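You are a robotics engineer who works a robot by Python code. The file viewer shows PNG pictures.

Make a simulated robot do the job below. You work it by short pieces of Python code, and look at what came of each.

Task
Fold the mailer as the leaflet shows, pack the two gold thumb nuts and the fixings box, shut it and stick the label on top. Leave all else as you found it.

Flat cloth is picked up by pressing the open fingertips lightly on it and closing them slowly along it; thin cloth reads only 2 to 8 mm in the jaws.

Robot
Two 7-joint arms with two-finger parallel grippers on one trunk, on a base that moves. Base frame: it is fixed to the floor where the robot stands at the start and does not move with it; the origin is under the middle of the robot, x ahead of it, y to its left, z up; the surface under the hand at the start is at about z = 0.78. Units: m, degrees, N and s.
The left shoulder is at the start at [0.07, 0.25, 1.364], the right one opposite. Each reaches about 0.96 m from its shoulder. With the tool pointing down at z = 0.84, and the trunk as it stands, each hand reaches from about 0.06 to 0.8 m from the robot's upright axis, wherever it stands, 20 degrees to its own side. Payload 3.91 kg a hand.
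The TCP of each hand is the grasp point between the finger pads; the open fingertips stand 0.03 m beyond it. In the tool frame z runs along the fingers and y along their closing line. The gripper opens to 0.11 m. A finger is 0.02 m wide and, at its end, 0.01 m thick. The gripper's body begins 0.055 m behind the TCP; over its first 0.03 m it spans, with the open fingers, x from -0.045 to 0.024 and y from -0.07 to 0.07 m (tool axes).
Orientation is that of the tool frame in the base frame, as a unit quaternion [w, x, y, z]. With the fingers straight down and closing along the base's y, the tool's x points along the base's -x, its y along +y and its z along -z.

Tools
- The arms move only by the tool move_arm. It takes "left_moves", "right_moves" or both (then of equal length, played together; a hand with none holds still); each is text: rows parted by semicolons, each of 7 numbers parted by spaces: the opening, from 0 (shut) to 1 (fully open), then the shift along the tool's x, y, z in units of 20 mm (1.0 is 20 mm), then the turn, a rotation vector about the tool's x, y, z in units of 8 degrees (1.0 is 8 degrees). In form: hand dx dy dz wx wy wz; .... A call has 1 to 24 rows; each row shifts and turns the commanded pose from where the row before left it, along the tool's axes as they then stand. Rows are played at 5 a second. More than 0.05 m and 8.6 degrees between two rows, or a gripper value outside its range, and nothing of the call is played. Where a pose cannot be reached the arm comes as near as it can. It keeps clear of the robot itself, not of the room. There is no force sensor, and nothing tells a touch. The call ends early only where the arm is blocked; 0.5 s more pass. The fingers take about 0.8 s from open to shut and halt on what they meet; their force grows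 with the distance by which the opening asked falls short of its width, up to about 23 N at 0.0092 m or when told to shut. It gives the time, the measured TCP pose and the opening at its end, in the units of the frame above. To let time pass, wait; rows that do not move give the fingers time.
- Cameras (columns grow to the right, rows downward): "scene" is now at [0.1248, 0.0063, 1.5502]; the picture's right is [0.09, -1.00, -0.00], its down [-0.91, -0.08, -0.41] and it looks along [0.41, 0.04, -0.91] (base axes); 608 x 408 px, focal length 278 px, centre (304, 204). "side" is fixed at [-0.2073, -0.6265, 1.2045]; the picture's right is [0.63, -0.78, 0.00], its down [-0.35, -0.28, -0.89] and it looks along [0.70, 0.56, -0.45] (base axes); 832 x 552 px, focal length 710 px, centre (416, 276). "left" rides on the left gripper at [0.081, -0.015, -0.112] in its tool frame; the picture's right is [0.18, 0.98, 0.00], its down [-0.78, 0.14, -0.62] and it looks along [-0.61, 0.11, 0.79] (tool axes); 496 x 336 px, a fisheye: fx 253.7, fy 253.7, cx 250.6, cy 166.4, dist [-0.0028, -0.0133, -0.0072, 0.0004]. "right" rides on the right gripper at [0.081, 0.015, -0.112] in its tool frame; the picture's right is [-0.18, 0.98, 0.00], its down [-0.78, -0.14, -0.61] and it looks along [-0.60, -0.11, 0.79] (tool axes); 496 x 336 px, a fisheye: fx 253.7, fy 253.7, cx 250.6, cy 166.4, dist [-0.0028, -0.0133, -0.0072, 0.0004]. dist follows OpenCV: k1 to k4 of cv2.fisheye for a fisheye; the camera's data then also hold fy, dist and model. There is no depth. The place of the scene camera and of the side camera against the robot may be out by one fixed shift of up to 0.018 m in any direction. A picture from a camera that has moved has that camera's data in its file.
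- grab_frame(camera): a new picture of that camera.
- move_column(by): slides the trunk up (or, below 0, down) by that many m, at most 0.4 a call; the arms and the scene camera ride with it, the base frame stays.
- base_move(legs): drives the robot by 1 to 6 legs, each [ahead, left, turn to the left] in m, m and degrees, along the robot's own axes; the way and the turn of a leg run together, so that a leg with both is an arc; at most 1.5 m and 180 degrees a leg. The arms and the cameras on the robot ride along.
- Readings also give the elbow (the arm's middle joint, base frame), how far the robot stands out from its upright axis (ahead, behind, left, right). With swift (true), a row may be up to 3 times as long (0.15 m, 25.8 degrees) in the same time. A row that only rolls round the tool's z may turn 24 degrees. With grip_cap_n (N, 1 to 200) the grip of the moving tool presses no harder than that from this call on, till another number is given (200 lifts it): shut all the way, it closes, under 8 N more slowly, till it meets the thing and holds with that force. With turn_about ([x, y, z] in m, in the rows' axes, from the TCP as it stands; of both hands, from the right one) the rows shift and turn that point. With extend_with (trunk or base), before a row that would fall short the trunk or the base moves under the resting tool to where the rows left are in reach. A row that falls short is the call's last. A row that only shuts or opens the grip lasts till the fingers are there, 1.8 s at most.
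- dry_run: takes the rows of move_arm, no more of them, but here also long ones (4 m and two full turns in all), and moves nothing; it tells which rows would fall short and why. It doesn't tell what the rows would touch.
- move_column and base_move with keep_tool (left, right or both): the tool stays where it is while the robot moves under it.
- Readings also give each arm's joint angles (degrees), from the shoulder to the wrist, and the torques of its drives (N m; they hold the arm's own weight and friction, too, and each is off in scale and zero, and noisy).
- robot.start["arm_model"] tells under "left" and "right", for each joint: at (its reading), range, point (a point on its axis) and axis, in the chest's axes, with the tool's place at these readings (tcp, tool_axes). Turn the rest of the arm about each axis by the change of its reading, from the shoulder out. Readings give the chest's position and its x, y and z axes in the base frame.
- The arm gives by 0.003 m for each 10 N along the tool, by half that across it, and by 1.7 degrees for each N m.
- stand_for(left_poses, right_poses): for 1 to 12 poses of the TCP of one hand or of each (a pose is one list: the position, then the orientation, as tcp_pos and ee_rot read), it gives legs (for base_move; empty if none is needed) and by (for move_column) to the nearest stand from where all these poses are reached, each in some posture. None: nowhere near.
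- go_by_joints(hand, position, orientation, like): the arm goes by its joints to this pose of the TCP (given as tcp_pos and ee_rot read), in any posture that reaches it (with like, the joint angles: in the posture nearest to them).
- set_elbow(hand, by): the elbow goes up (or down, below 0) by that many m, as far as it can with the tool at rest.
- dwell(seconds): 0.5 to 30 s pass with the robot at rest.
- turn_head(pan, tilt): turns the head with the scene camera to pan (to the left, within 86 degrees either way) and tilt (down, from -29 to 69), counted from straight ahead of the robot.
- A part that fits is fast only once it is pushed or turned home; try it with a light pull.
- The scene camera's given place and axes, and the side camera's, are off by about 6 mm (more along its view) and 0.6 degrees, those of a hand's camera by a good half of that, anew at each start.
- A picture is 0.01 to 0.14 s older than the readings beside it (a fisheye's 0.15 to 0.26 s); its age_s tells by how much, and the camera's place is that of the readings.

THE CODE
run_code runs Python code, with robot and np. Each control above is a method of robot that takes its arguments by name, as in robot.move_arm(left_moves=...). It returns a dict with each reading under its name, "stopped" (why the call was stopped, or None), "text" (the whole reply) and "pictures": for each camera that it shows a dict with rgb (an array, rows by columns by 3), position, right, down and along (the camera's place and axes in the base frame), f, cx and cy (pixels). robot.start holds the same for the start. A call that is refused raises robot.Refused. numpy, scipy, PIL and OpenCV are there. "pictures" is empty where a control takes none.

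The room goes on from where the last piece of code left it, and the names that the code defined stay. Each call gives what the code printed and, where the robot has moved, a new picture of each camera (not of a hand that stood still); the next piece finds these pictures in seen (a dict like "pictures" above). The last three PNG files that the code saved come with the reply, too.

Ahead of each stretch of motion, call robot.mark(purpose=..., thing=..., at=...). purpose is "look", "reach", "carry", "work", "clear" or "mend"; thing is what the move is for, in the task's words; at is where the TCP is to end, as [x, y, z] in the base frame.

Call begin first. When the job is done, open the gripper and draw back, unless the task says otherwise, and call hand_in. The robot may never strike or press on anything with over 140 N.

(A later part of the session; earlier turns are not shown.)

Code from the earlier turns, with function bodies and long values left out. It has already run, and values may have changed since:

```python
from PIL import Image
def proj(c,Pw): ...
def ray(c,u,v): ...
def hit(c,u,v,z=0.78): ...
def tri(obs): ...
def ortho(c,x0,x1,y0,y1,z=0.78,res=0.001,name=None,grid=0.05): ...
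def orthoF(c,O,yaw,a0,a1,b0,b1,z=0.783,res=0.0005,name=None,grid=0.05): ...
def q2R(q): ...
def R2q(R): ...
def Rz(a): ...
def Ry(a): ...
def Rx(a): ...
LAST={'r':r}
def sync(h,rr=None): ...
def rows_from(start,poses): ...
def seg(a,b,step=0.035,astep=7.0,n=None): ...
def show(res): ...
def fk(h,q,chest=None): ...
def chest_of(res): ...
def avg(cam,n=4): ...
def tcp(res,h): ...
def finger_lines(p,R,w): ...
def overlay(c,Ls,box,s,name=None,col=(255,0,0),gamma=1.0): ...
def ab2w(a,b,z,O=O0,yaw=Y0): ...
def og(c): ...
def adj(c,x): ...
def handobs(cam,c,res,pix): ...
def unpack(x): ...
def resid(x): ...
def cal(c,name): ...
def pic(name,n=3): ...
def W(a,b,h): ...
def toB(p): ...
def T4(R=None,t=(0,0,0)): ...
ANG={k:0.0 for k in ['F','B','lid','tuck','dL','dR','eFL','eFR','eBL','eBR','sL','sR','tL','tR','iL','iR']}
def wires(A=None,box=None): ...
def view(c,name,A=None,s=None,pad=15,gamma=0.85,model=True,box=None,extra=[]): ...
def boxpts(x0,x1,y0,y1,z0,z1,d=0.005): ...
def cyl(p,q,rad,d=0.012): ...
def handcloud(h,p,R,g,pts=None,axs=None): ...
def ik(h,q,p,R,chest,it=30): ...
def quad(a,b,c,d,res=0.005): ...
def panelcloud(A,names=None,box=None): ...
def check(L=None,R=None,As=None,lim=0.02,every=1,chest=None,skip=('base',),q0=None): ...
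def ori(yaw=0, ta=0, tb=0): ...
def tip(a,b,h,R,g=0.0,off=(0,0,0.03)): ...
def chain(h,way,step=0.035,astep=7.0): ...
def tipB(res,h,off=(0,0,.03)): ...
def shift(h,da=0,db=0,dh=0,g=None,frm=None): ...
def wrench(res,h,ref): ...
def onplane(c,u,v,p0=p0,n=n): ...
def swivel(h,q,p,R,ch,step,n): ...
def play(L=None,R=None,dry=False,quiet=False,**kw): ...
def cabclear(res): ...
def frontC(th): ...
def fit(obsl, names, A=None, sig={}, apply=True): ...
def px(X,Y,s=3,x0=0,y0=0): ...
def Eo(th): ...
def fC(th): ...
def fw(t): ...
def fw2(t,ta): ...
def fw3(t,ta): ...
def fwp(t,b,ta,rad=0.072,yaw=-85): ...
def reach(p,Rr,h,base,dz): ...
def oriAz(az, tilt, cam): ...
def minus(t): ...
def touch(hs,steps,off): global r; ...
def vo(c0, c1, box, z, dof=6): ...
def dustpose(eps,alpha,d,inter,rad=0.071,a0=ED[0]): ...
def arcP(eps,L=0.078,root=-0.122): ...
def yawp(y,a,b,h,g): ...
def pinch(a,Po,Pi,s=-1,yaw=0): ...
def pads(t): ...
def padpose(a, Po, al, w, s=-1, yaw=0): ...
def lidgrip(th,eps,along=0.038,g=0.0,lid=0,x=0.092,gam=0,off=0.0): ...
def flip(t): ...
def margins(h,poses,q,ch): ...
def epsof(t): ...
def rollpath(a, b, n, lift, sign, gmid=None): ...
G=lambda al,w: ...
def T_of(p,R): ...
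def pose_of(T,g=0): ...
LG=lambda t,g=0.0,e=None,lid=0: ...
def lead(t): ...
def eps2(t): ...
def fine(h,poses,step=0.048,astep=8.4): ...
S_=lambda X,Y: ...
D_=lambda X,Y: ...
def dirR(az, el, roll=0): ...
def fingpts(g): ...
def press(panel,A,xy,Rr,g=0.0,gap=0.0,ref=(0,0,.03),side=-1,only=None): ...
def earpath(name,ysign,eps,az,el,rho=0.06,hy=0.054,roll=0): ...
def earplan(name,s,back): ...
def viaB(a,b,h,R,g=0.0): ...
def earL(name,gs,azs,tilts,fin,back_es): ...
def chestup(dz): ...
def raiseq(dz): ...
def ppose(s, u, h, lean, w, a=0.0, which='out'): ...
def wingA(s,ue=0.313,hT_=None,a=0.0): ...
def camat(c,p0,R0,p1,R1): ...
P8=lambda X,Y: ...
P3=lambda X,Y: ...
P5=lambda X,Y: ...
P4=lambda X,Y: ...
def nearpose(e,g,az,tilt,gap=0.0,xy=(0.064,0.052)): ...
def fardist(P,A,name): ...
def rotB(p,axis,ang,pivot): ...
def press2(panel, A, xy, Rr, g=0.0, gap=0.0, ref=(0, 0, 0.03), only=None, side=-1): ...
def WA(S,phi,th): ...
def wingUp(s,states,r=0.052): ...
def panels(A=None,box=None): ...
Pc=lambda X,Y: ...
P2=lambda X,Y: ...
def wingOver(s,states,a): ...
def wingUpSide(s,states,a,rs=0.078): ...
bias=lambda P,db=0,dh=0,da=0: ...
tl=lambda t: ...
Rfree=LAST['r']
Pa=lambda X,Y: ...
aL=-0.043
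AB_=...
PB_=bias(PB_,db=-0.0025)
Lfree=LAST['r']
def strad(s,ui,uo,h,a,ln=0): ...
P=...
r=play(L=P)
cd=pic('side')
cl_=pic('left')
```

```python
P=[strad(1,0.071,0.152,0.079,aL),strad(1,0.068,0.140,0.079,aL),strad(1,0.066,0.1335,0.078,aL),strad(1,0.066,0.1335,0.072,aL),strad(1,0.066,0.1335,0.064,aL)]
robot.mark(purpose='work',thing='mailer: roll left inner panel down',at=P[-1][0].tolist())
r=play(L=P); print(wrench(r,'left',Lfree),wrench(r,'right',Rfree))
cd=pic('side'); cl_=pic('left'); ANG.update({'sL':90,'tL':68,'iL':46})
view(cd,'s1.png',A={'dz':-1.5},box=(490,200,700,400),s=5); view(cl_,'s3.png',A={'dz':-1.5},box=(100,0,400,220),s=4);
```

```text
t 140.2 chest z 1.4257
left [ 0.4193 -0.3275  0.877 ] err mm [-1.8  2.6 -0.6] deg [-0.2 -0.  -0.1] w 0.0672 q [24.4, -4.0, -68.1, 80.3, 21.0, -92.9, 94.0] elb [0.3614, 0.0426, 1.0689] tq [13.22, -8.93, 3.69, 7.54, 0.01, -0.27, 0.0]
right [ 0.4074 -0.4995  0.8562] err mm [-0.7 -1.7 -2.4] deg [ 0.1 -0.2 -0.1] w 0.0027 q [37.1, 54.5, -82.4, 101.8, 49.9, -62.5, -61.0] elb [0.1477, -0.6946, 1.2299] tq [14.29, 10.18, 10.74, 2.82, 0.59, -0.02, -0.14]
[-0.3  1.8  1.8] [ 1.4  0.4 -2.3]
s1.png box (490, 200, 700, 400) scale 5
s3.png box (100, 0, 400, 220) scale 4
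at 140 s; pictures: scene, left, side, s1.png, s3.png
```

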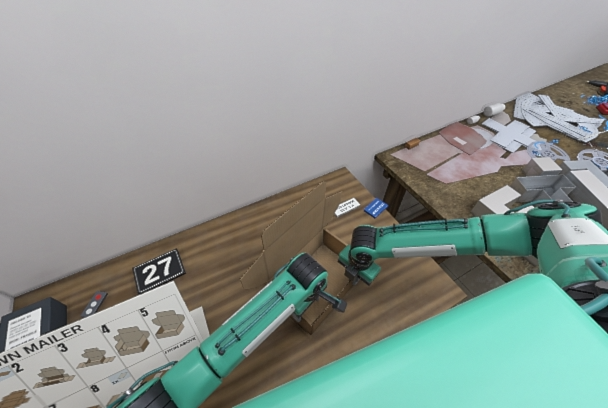

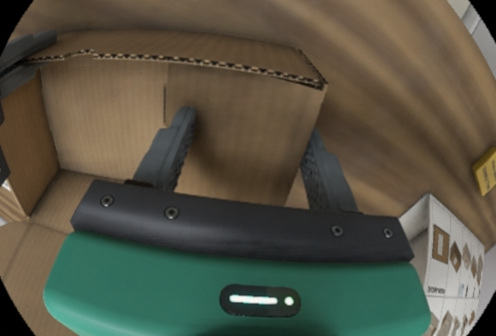

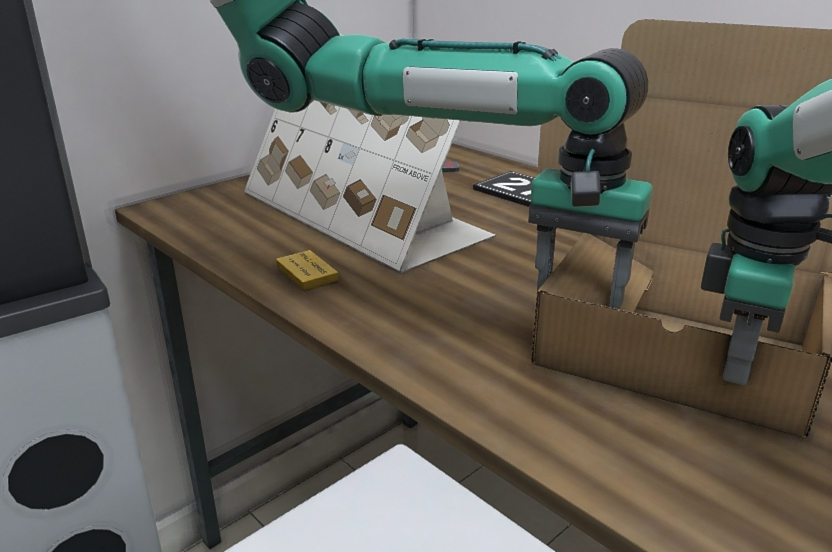

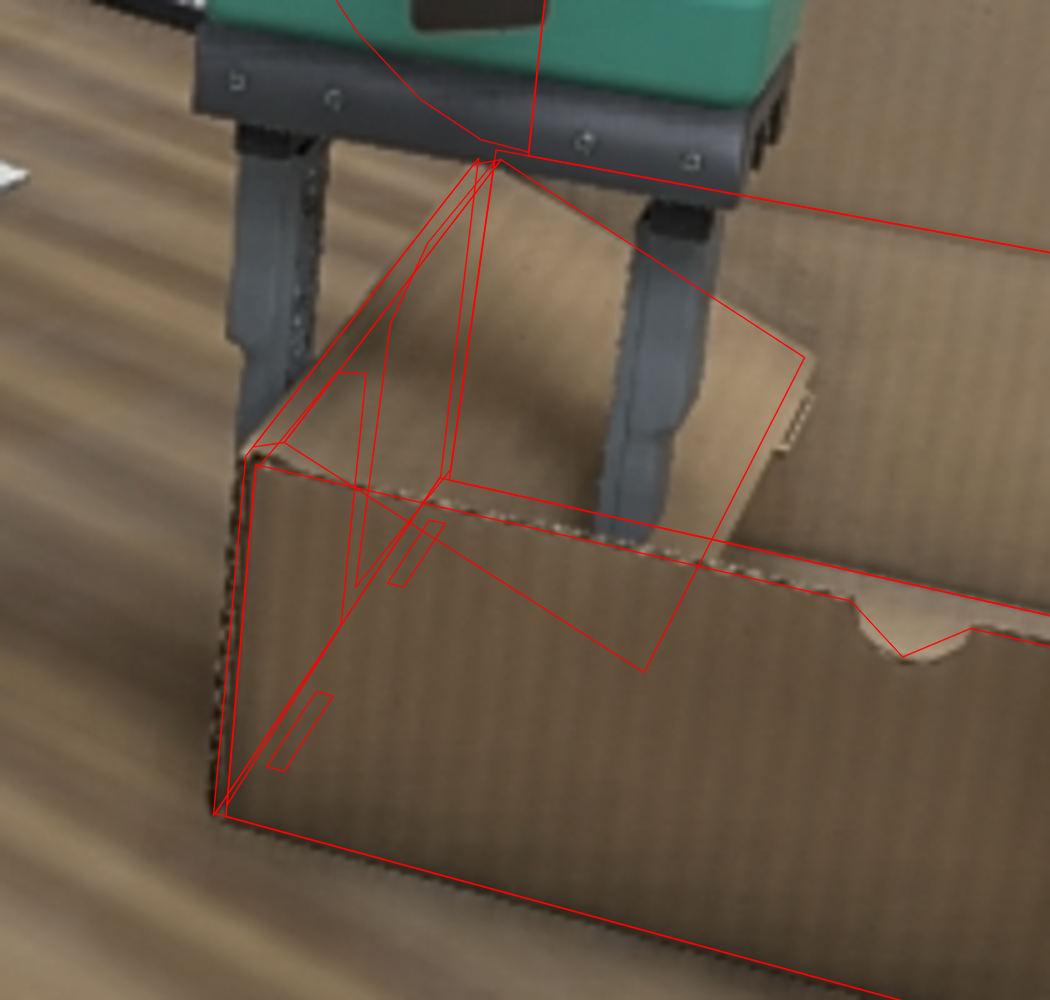

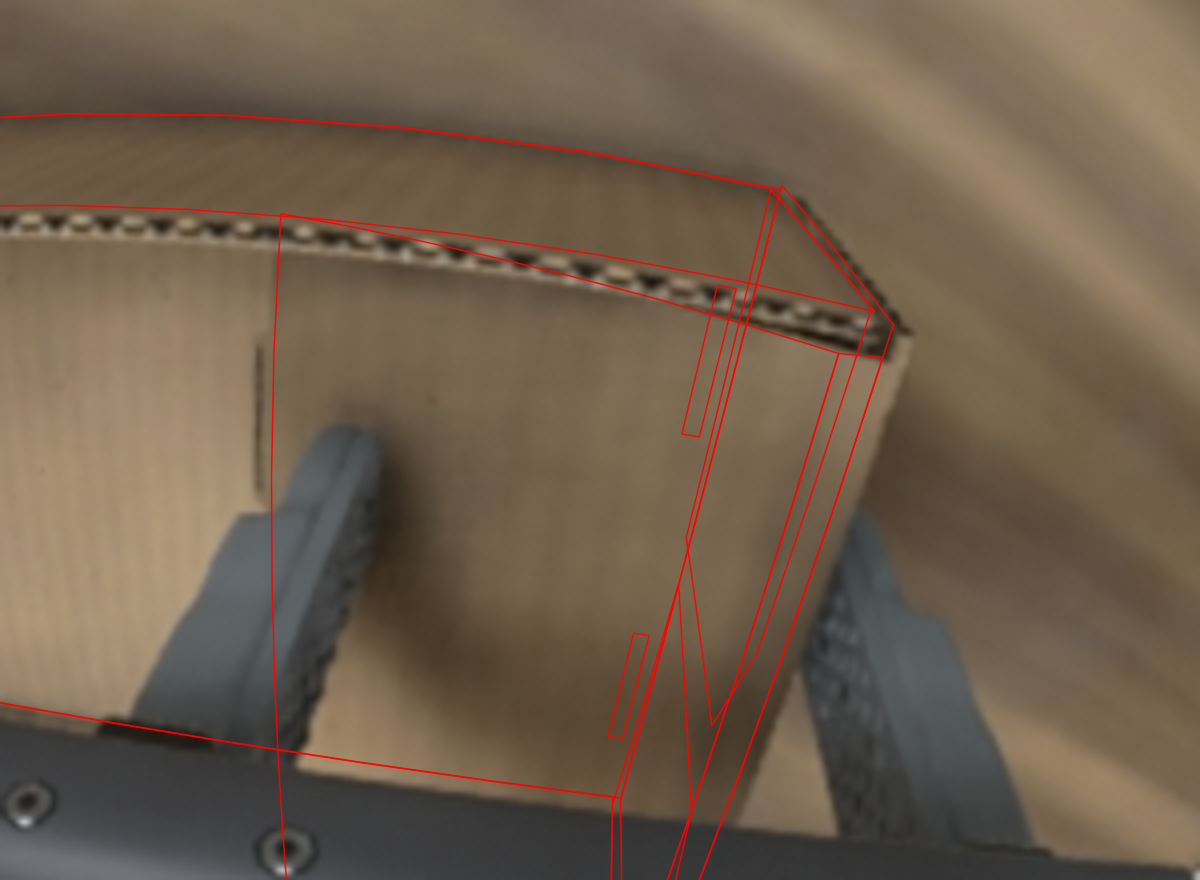

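```python
P=[ppose(1,u,h,ln,w,aL,'in') for u,h,ln,w in [(0.074,0.049,0,0.0595),(0.085,0.036,0,0.0485),(0.096,0.026,-1,0.039),(0.106,0.019,-2,0.031),(0.114,0.013,-3,0.0255),(0.119,0.007,-4,0.022),(0.1195,0.0,-4,0.022),(0.1195,-0.006,-4,0.022)]]
sq=[P[-1][0],P[-1][1],0.010/0.11]
robot.mark(purpose='work',thing='mailer: lock left side wall',at=P[-1][0].tolist())
r=play(L=P+[P[-1],sq]); print(wrench(r,'left',Lfree),wrench(r,'right',Rfree), tipB(r,'left',(0,-r['left_grip_width']/2,0.03)))
cl_=pic('left'); view(cl_,'s2.png',box=(170,40,330,200),s=7,model=False);
```

```text
t 142.3 chest z 1.4264
left [ 0.4164 -0.3095  0.828 ] err mm [ 1.  -7.4 19.7] deg [-3.6 -1.  -0.3] w 0.0295 q [22.6, -2.7, -69.3, 75.2, 20.1, -86.5, 92.7] elb [0.3523, 0.0516, 1.0593] tq [-2.42, 11.27, -3.94, -8.54, 0.29, -3.43, 0.05]
right [ 0.4058 -0.4991  0.8561] err mm [-2.3 -1.3 -2.5] deg [ 0.2 -0.3 -0.2] w 0.0027 q [37.1, 54.3, -82.4, 101.5, 50.0, -62.4, -61.0] elb [0.1471, -0.6957, 1.2284] tq [15.37, 12.04, 10.32, 3.0, 0.33, -0.4, -0.39]
[ -1.1  16.2 -34.8] [-0.  -1.3  0.7] [-0.04341734  0.10631397  0.01431848]
s2.png box (170, 40, 330, 200) scale 7
at 142 s; pictures: scene, left, side, s2.png
```

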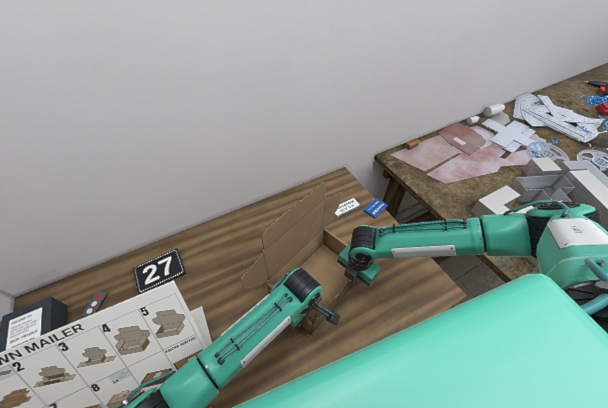

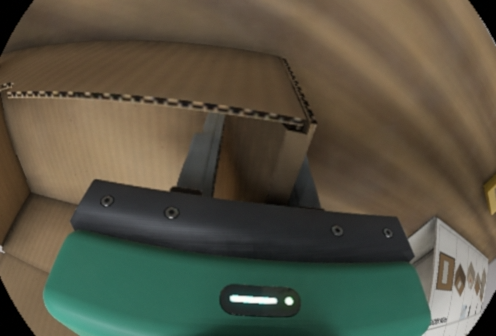

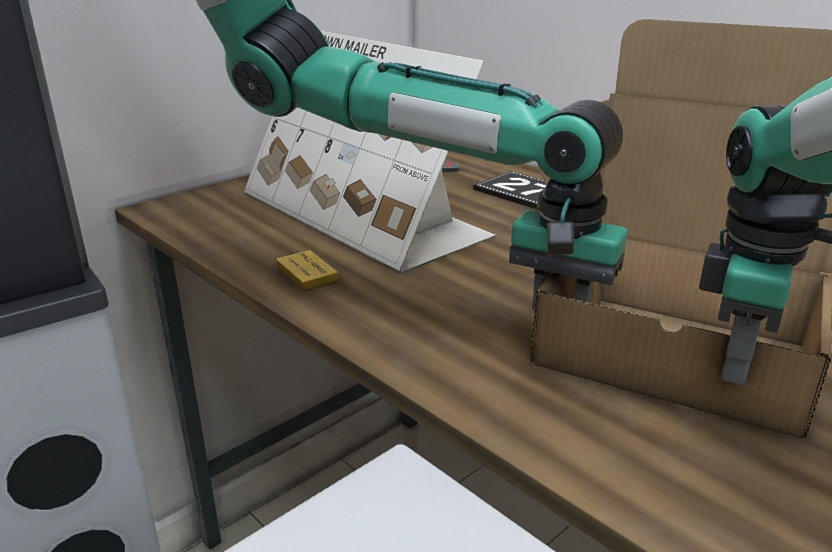

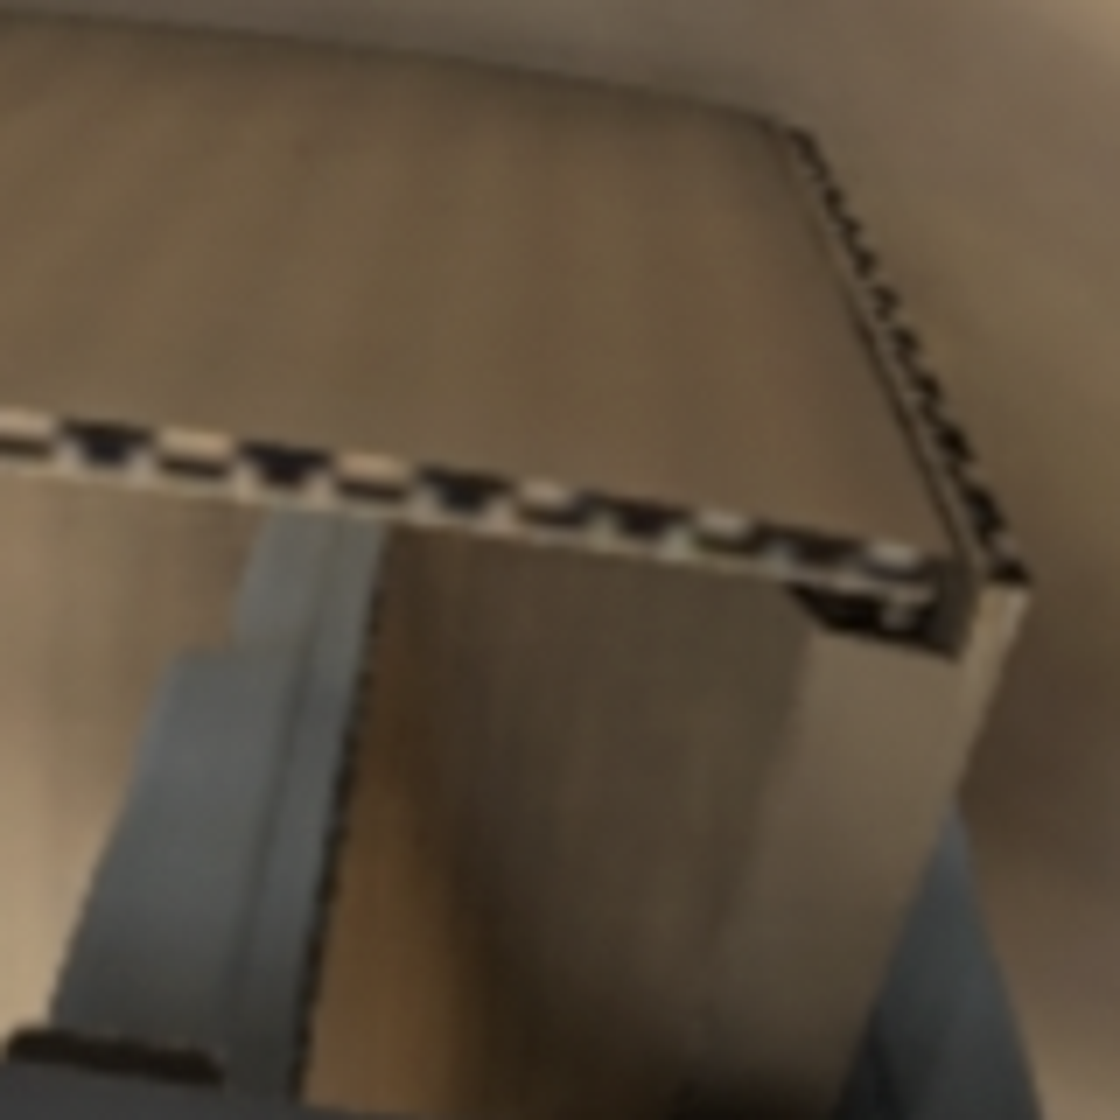

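```python
P=[ppose(1,u,h,ln,w,aL,'in') for u,h,ln,w in [(0.103,0.012,-3,0.035),(0.102,0.0185,-3,0.035),(0.108,0.0205,-3,0.029),(0.114,0.0225,-3,0.023),(0.1195,0.024,-3,0.0175),(0.1238,0.0245,-3,0.012)]]
robot.mark(purpose='mend',thing='mailer: push left inner panel to its slots',at=P[-1][0].tolist())
r=play(L=P+[P[-1]]); print(wrench(r,'left',Lfree),wrench(r,'right',Rfree), tipB(r,'left',(0,-r['left_grip_width']/2,0.03)))
cl_=pic('left'); view(cl_,'s2.png',box=(170,40,330,200),s=7,model=False);
```

```text
t 144.2 chest z 1.4259
left [ 0.4149 -0.3026  0.8382] err mm [-0.5 -0.4 -0.2] deg [-1.3 -0.1 -0. ] w 0.0194 q [22.3, -1.9, -68.8, 77.9, 20.1, -89.8, 93.1] elb [0.3553, 0.0592, 1.0618] tq [10.69, -5.93, 2.72, 5.6, 0.07, -2.08, -0.02]
right [ 0.4078 -0.4971  0.8588] err mm [-0.3  0.7  0.2] deg [ 0.7 -0.3  0.2] w 0.0027 q [37.2, 54.6, -82.3, 102.0, 50.5, -62.4, -61.5] elb [0.1464, -0.6967, 1.2281] tq [13.78, 14.46, 9.41, 0.13, -0.39, -0.78, -0.21]
[-1.   9.5  2.6] [-0.1 -5.3 -5.8] [-0.04367668  0.11917516  0.02431875]
s2.png box (170, 40, 330, 200) scale 7
at 144 s; pictures: scene, left, side, s2.png
```

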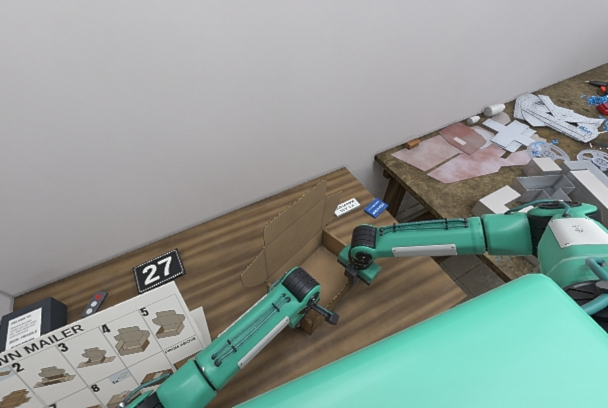

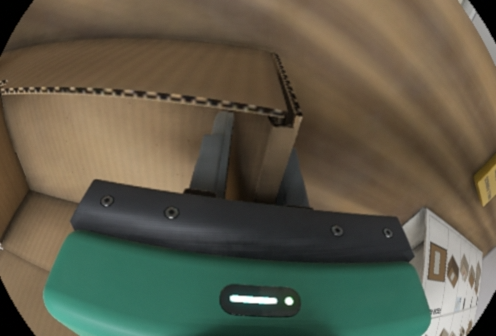

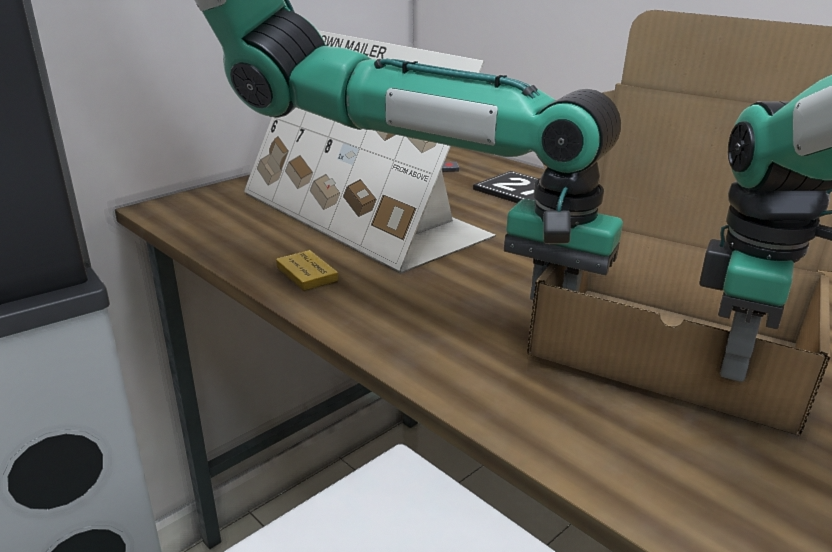

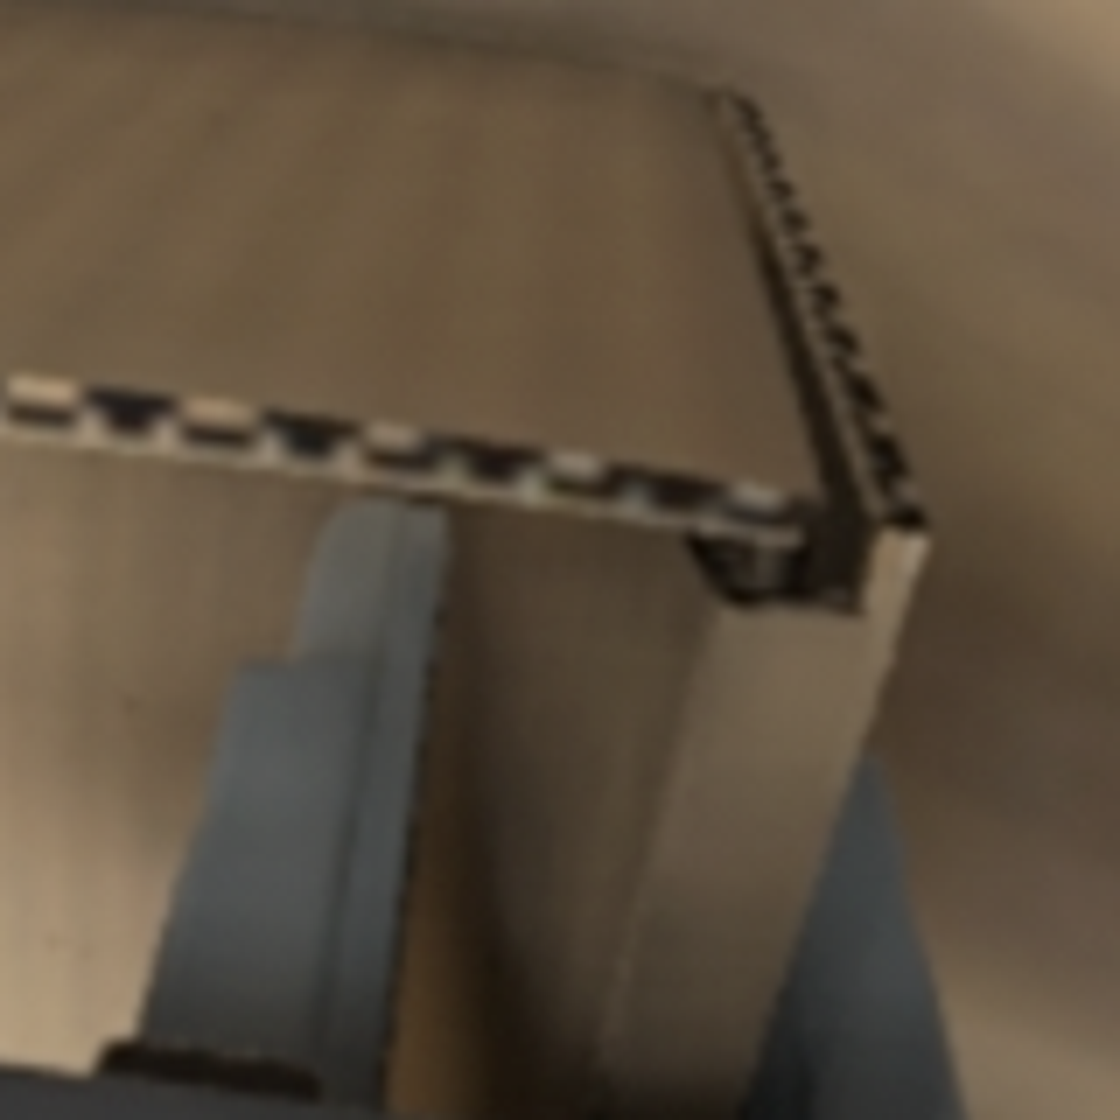

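```python
P=[tip(aL,u,h,ori(0,tb=-ln),g) for u,h,ln,g in [(0.127,0.021,-2,0.109),(0.1255,0.018,0,0.05),(0.126,0.017,1.5,0.0),(0.1265,0.017,1.5,0.0)]]
r=play(L=P+[P[-1]]); print(wrench(r,'left',Lfree),wrench(r,'right',Rfree), tipB(r,'left',(0,-r['left_grip_width']/2,0.03)))
cl_=pic('left'); view(cl_,'s2.png',box=(170,40,330,200),s=7,model=False);
```

```text
t 145.7 chest z 1.4257
left [ 0.4152 -0.3014  0.8283] err mm [-0.4  1.7 -2.3] deg [0.3 0.1 0.2] w 0.0108 q [21.7, -0.7, -69.4, 78.5, 19.8, -85.9, 93.5] elb [0.3517, 0.068, 1.0573] tq [12.63, -10.71, 3.37, 8.18, 0.24, 0.35, 0.01]
right [ 0.4073 -0.5003  0.8578] err mm [-0.8 -2.5 -0.8] deg [-0.6 -0.4  0. ] w 0.0027 q [37.1, 54.4, -82.5, 101.9, 49.2, -62.9, -60.6] elb [0.147, -0.6944, 1.2291] tq [14.64, 10.77, 9.91, 3.65, 1.12, 0.12, -0.03]
[-1.8 -0.9  1. ] [0.1 1.6 0.2] [-0.04303007  0.12307171  0.01481456]
s2.png box (170, 40, 330, 200) scale 7
at 146 s; pictures: scene, right, left, side, s2.png
```

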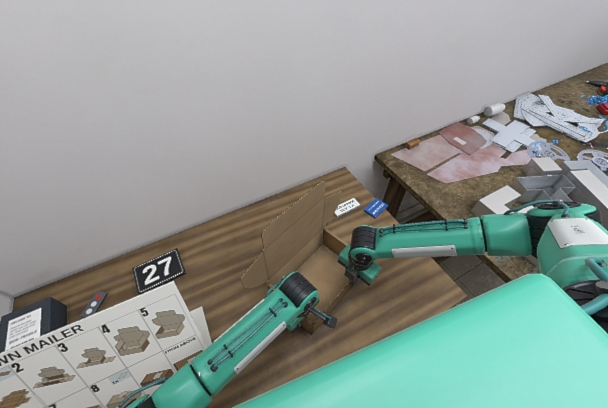

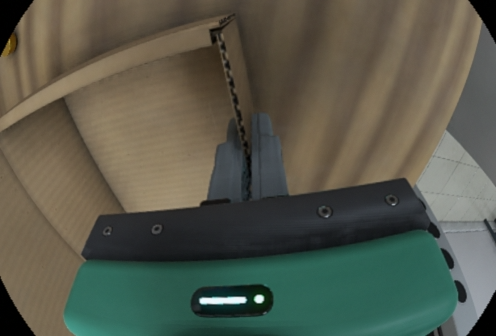

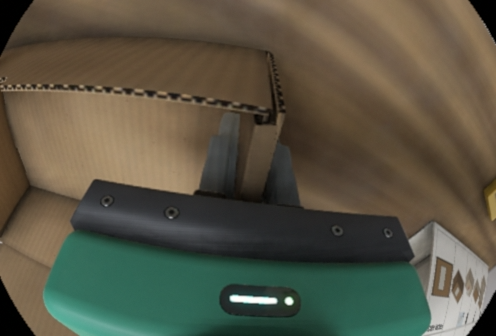

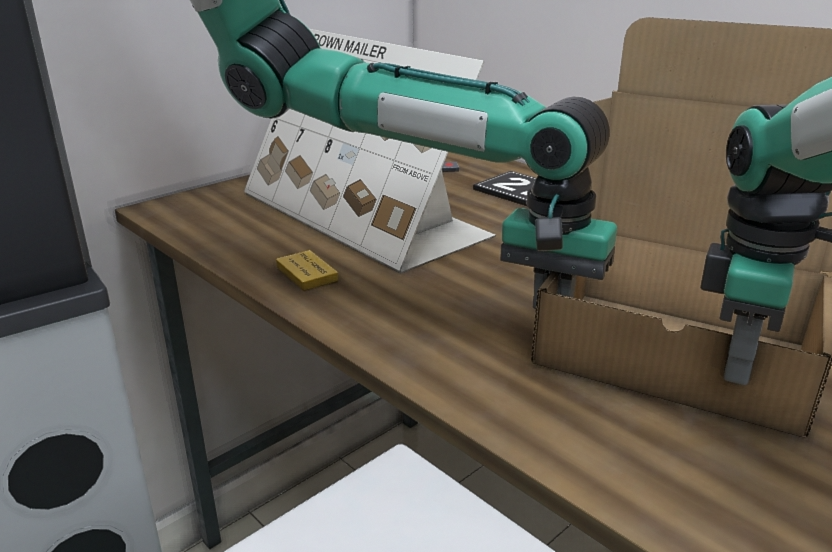

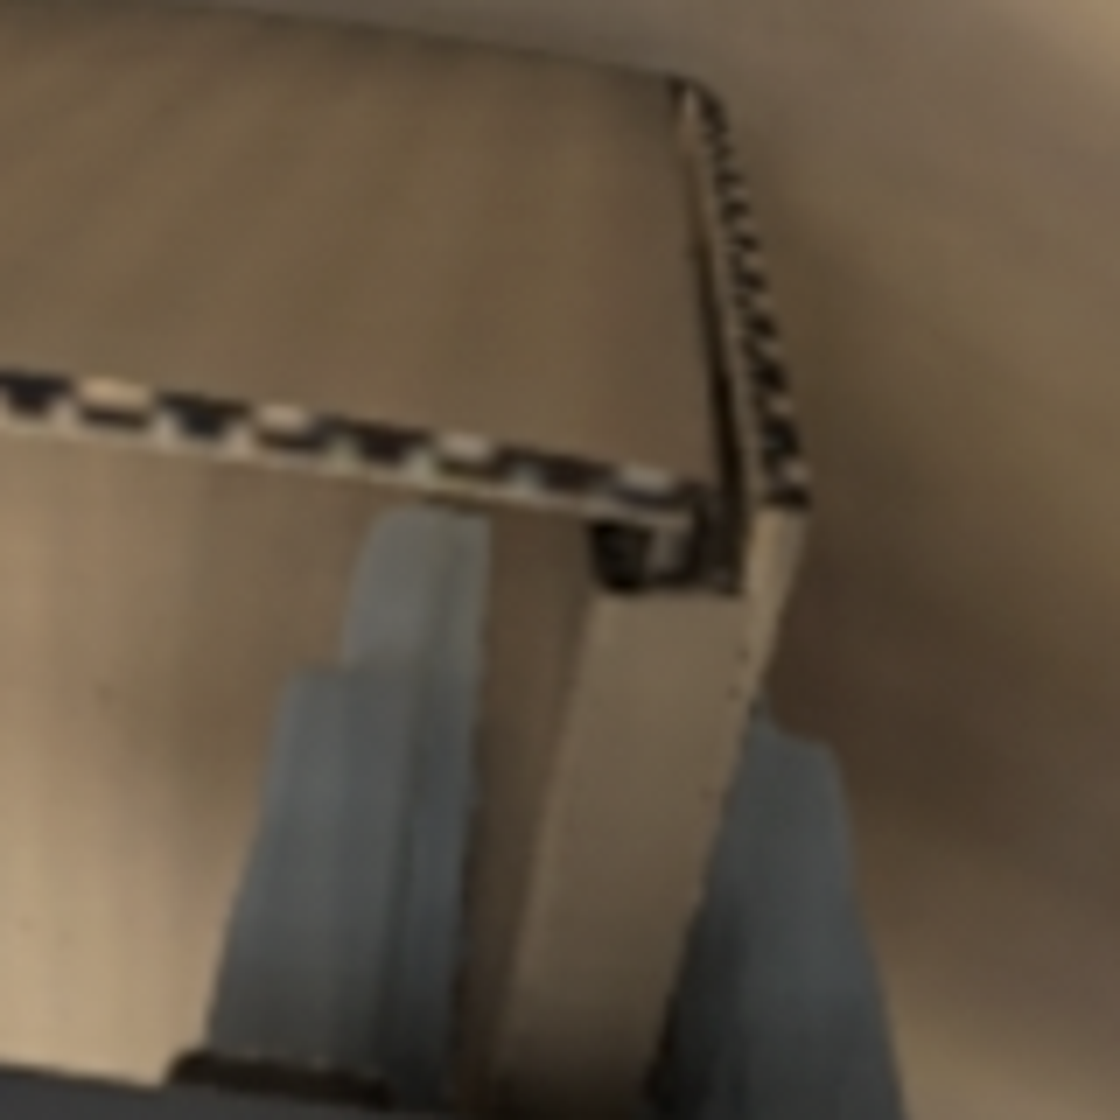

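```python
P=[tip(aL,u,h,ori(0,tb=-ln),g) for u,h,ln,g in [(0.128,0.015,0,0.17),(0.129,0.008,-3,0.17),(0.129,0.008,-2,0.05),(0.1285,0.008,-0.5,0.0),(0.1285,0.008,0.7,0.0)]]
r=play(L=P+[P[-1]]); print(wrench(r,'left',Lfree),wrench(r,'right',Rfree), tipB(r,'left',(0,-r['left_grip_width']/2,0.03)))
cl_=pic('left'); view(cl_,'s2.png',box=(170,40,330,200),s=7,model=False);
```

```text
t 147.0 chest z 1.4257
left [ 0.4132 -0.3006  0.8217] err mm [-2.1  1.   0.1] deg [ 0.6  0.  -0.3] w 0.0089 q [21.6, -1.2, -69.5, 76.8, 19.7, -85.8, 93.0] elb [0.3543, 0.0665, 1.0562] tq [10.62, -6.74, 3.05, 6.8, 0.0, 0.27, -0.04]
right [ 0.4083 -0.4993  0.8565] err mm [ 0.2 -1.5 -2.1] deg [-0.4 -0.5 -0.1] w 0.0027 q [37.1, 54.3, -82.5, 101.9, 49.2, -62.8, -60.5] elb [0.147, -0.6944, 1.2291] tq [15.46, 11.68, 11.03, 2.66, 0.54, -0.42, -0.21]
[-0.6  0.1 -5.3] [ 0.  -1.   1.2] [-0.04481608  0.12574048  0.00810985]
s2.png box (170, 40, 330, 200) scale 7
at 147 s; pictures: scene, left, side, s2.png
```

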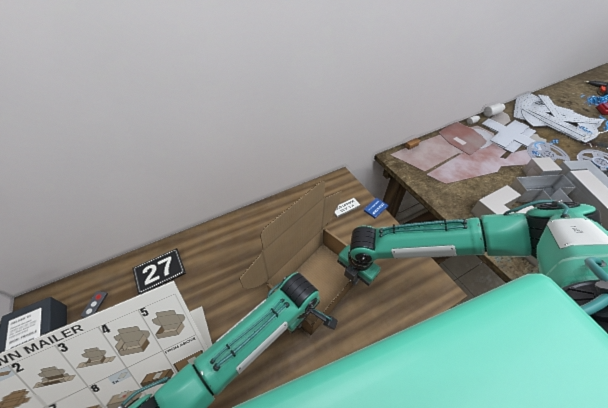

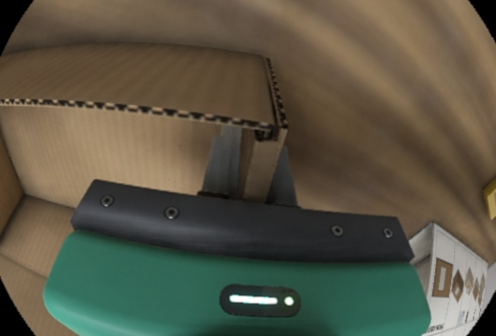

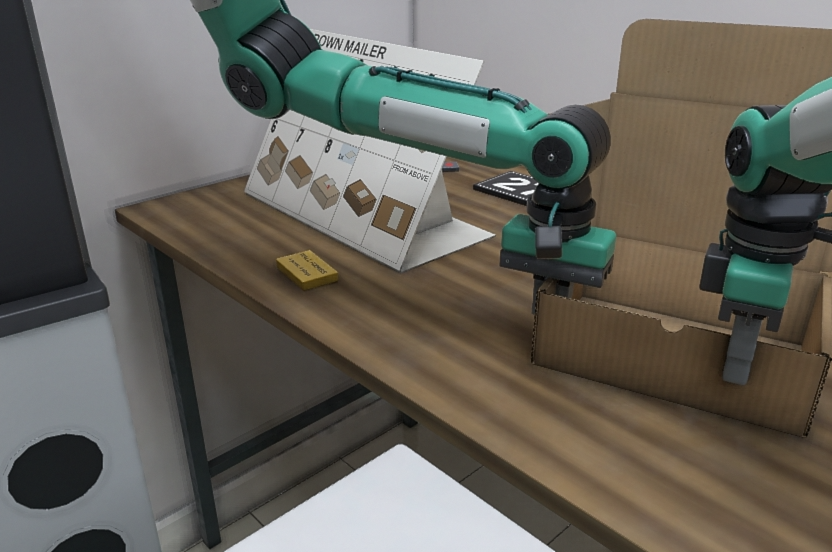

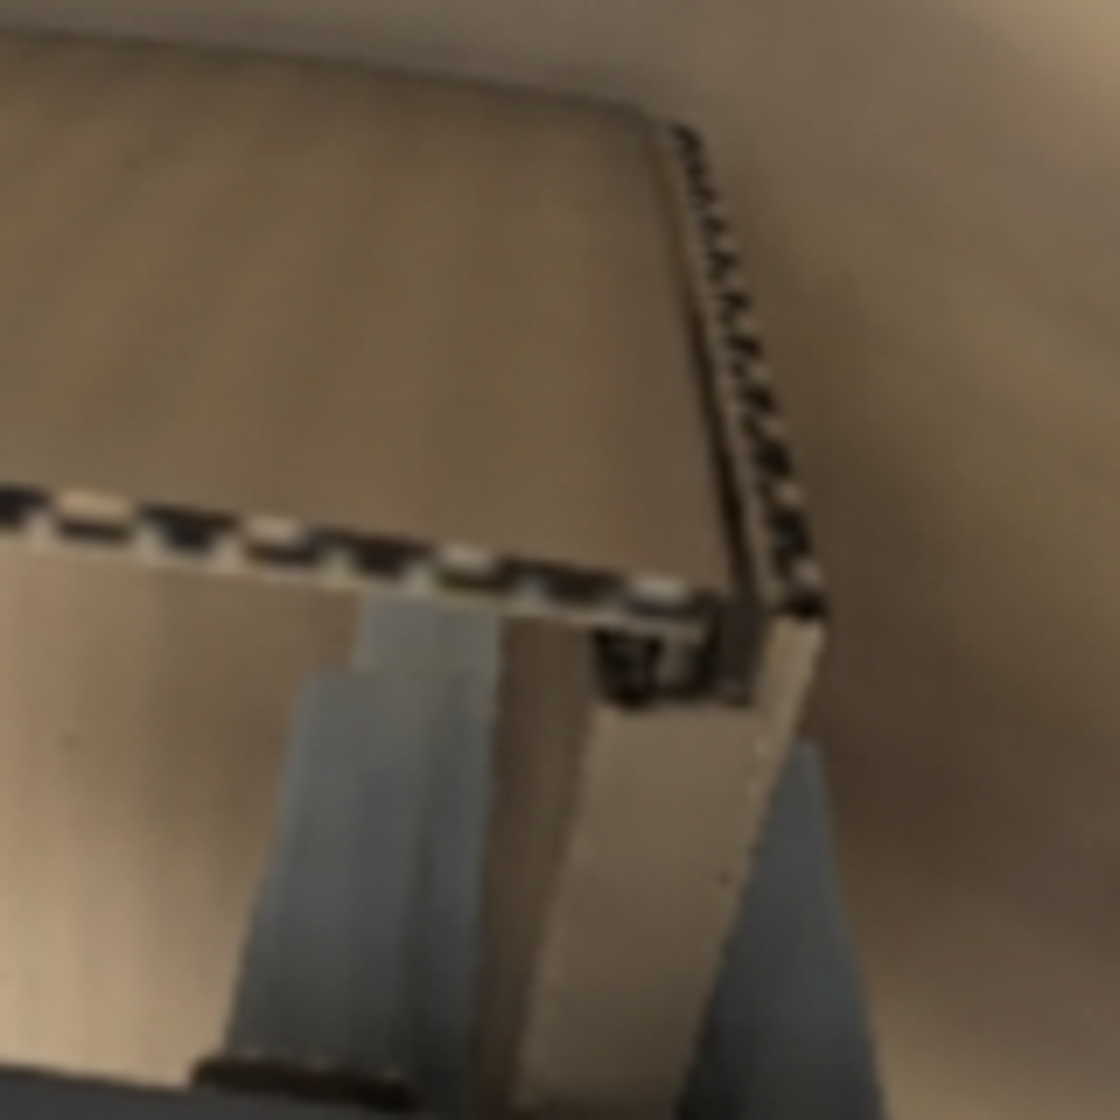

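```python
P=[ppose(1,u,h,ln,w,aL,'in') for u,h,ln,w in [(0.122,0.007,-2,0.016),(0.1225,0.001,-4,0.016),(0.1225,-0.006,-4,0.016)]]
sq=[P[-1][0],P[-1][1],0.010/0.11]; o=[P[-1][0],P[-1][1],0.32]
robot.mark(purpose='work',thing='mailer: lock left side wall',at=P[-1][0].tolist())
r=play(L=P+[P[-1],sq]); print(wrench(r,'left',Lfree), tipB(r,'left',(0,-r['left_grip_width']/2,0.03)))
cl_=pic('left'); view(cl_,'s1.png',box=(170,60,330,220),s=6,model=False);
robot.mark(purpose='clear',thing='mailer: let go of left side wall',at=(P[-1][0]+[0,0,0.05]).tolist())
r=play(L=[o,shift('left',dh=0.010,g=0.32),shift('left',dh=0.027,db=-0.003,g=0.32),tip(aL,0.124,0.05,ori(0),0.42)])
cl_=pic('left'); view(cl_,'s2.png',box=(170,30,330,190),s=6,model=False);
```

```text
t 148.2 chest z 1.4251
left [ 0.414  -0.3024  0.815 ] err mm [-1.4 -0.3  6.9] deg [-1.1 -0.3 -0.3] w 0.012 q [22.2, -3.0, -69.5, 73.1, 19.9, -87.2, 92.5] elb [0.3528, 0.0499, 1.0606] tq [7.2, -5.02, 0.31, 1.6, 0.17, 0.12, -0.07]
right [ 0.4078 -0.4989  0.8564] err mm [-0.3 -1.1 -2.2] deg [-0.1 -0.3 -0.1] w 0.0027 q [37.1, 54.4, -82.5, 101.6, 49.6, -62.6, -61.0] elb [0.147, -0.6944, 1.2291] tq [13.88, 8.84, 10.3, 5.03, 1.2, 0.13, -0.17]
[ -2.    0.4 -16.1] [-0.0444172   0.1238442   0.00113696]
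s1.png box (170, 60, 330, 220) scale 6
t 149.9 chest z 1.4254
left [ 0.4144 -0.3046  0.8627] err mm [-1.9  1.8 -0.9] deg [-0.2 -0.3 -0. ] w 0.0461 q [22.7, -0.8, -68.8, 82.9, 20.5, -91.8, 94.3] elb [0.3573, 0.0649, 1.059] tq [12.81, -9.63, 3.42, 7.53, 0.08, -0.04, 0.0]
right [ 0.4078 -0.4984  0.8566] err mm [-0.3 -0.6 -2. ] deg [-0.1 -0.3 -0.1] w 0.0027 q [37.1, 54.5, -82.4, 101.9, 49.7, -62.7, -60.8] elb [0.1497, -0.6969, 1.2274] tq [13.84, 10.74, 10.37, 4.34, 0.4, -0.13, -0.15]
s2.png box (170, 30, 330, 190) scale 6
at 150 s; pictures: scene, left, side, s1.png, s2.png
```

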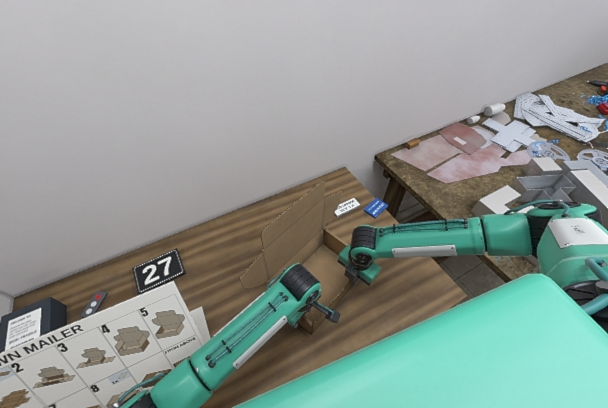

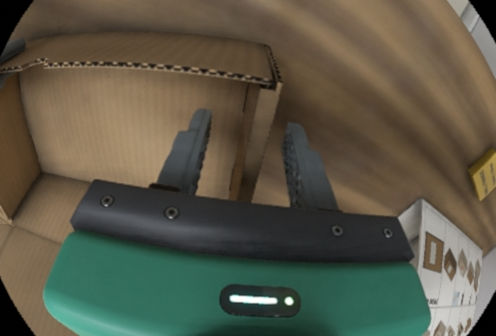

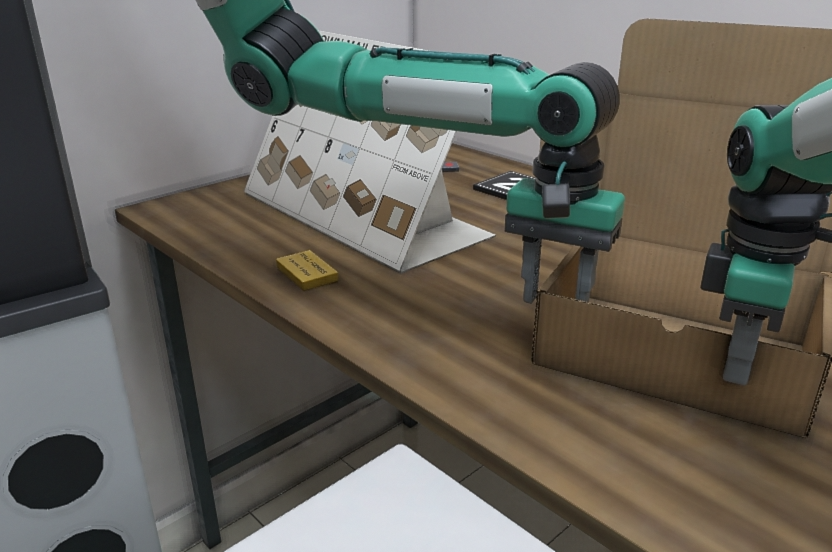

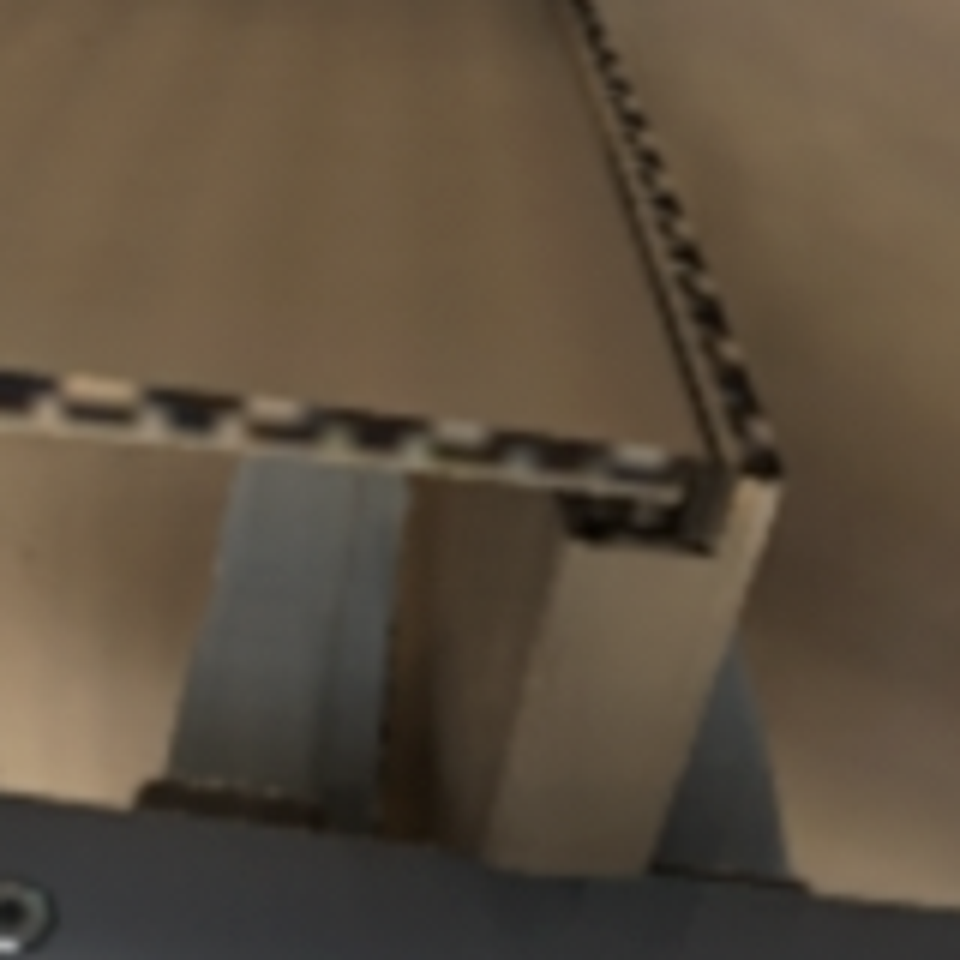

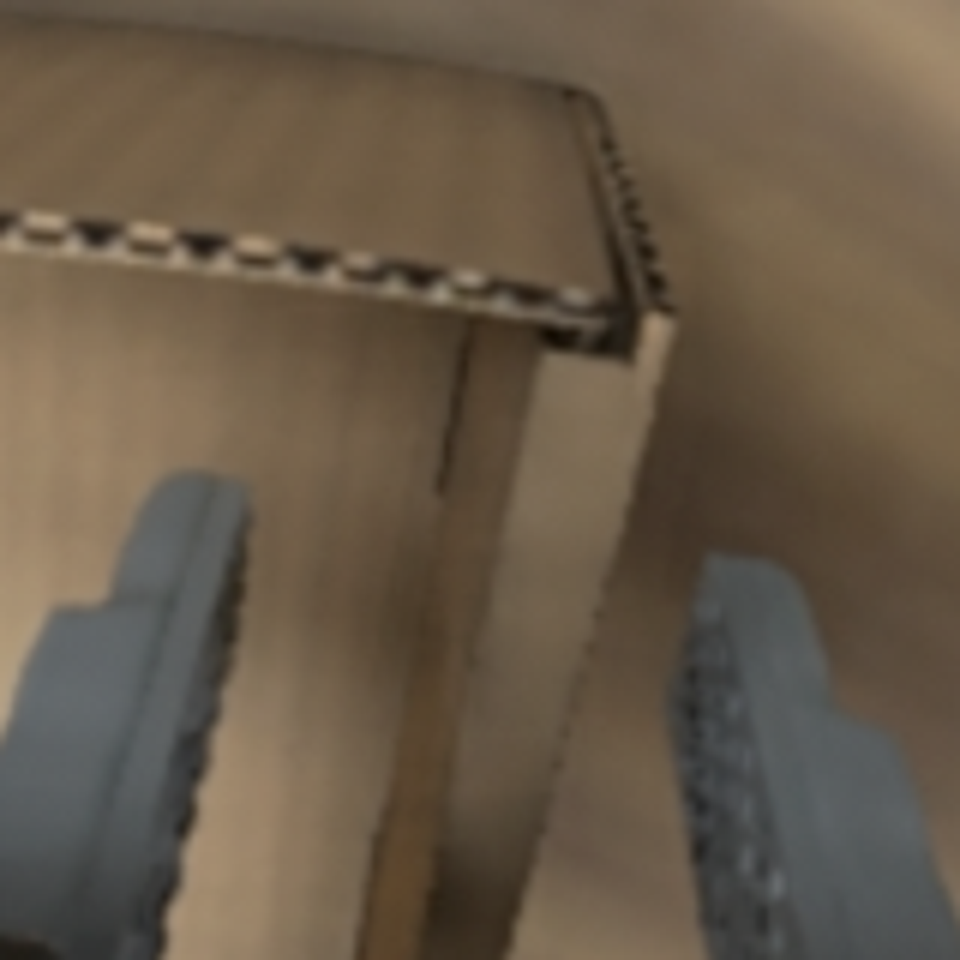

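```python
ANG.update({'sL':89,'tL':90,'iL':91,'dz':-2})
cl_=pic('left',8); cs=pic('scene',6); cd=pic('side')
pn=panels(); a=overlay(cl_,[pn['iL'],pn['slot0'],pn['slot2'],pn['sL']],(215,70,295,205),8,gamma=0.75); b=overlay(cl_,[],(215,70,295,205),8,gamma=0.75)
Image.fromarray(np.hstack([a,b])).save('s1.png')
view(cs,'s2.png',box=(0,230,230,408),s=6,model=False); view(cl_,'s3.png',box=(0,40,140,240),s=5,model=False,gamma=0.7);
```

```text
s2.png box (0, 230, 230, 408) scale 6
s3.png box (0, 40, 140, 240) scale 5
at 150 s; pictures: s1.png, s2.png, s3.png
```

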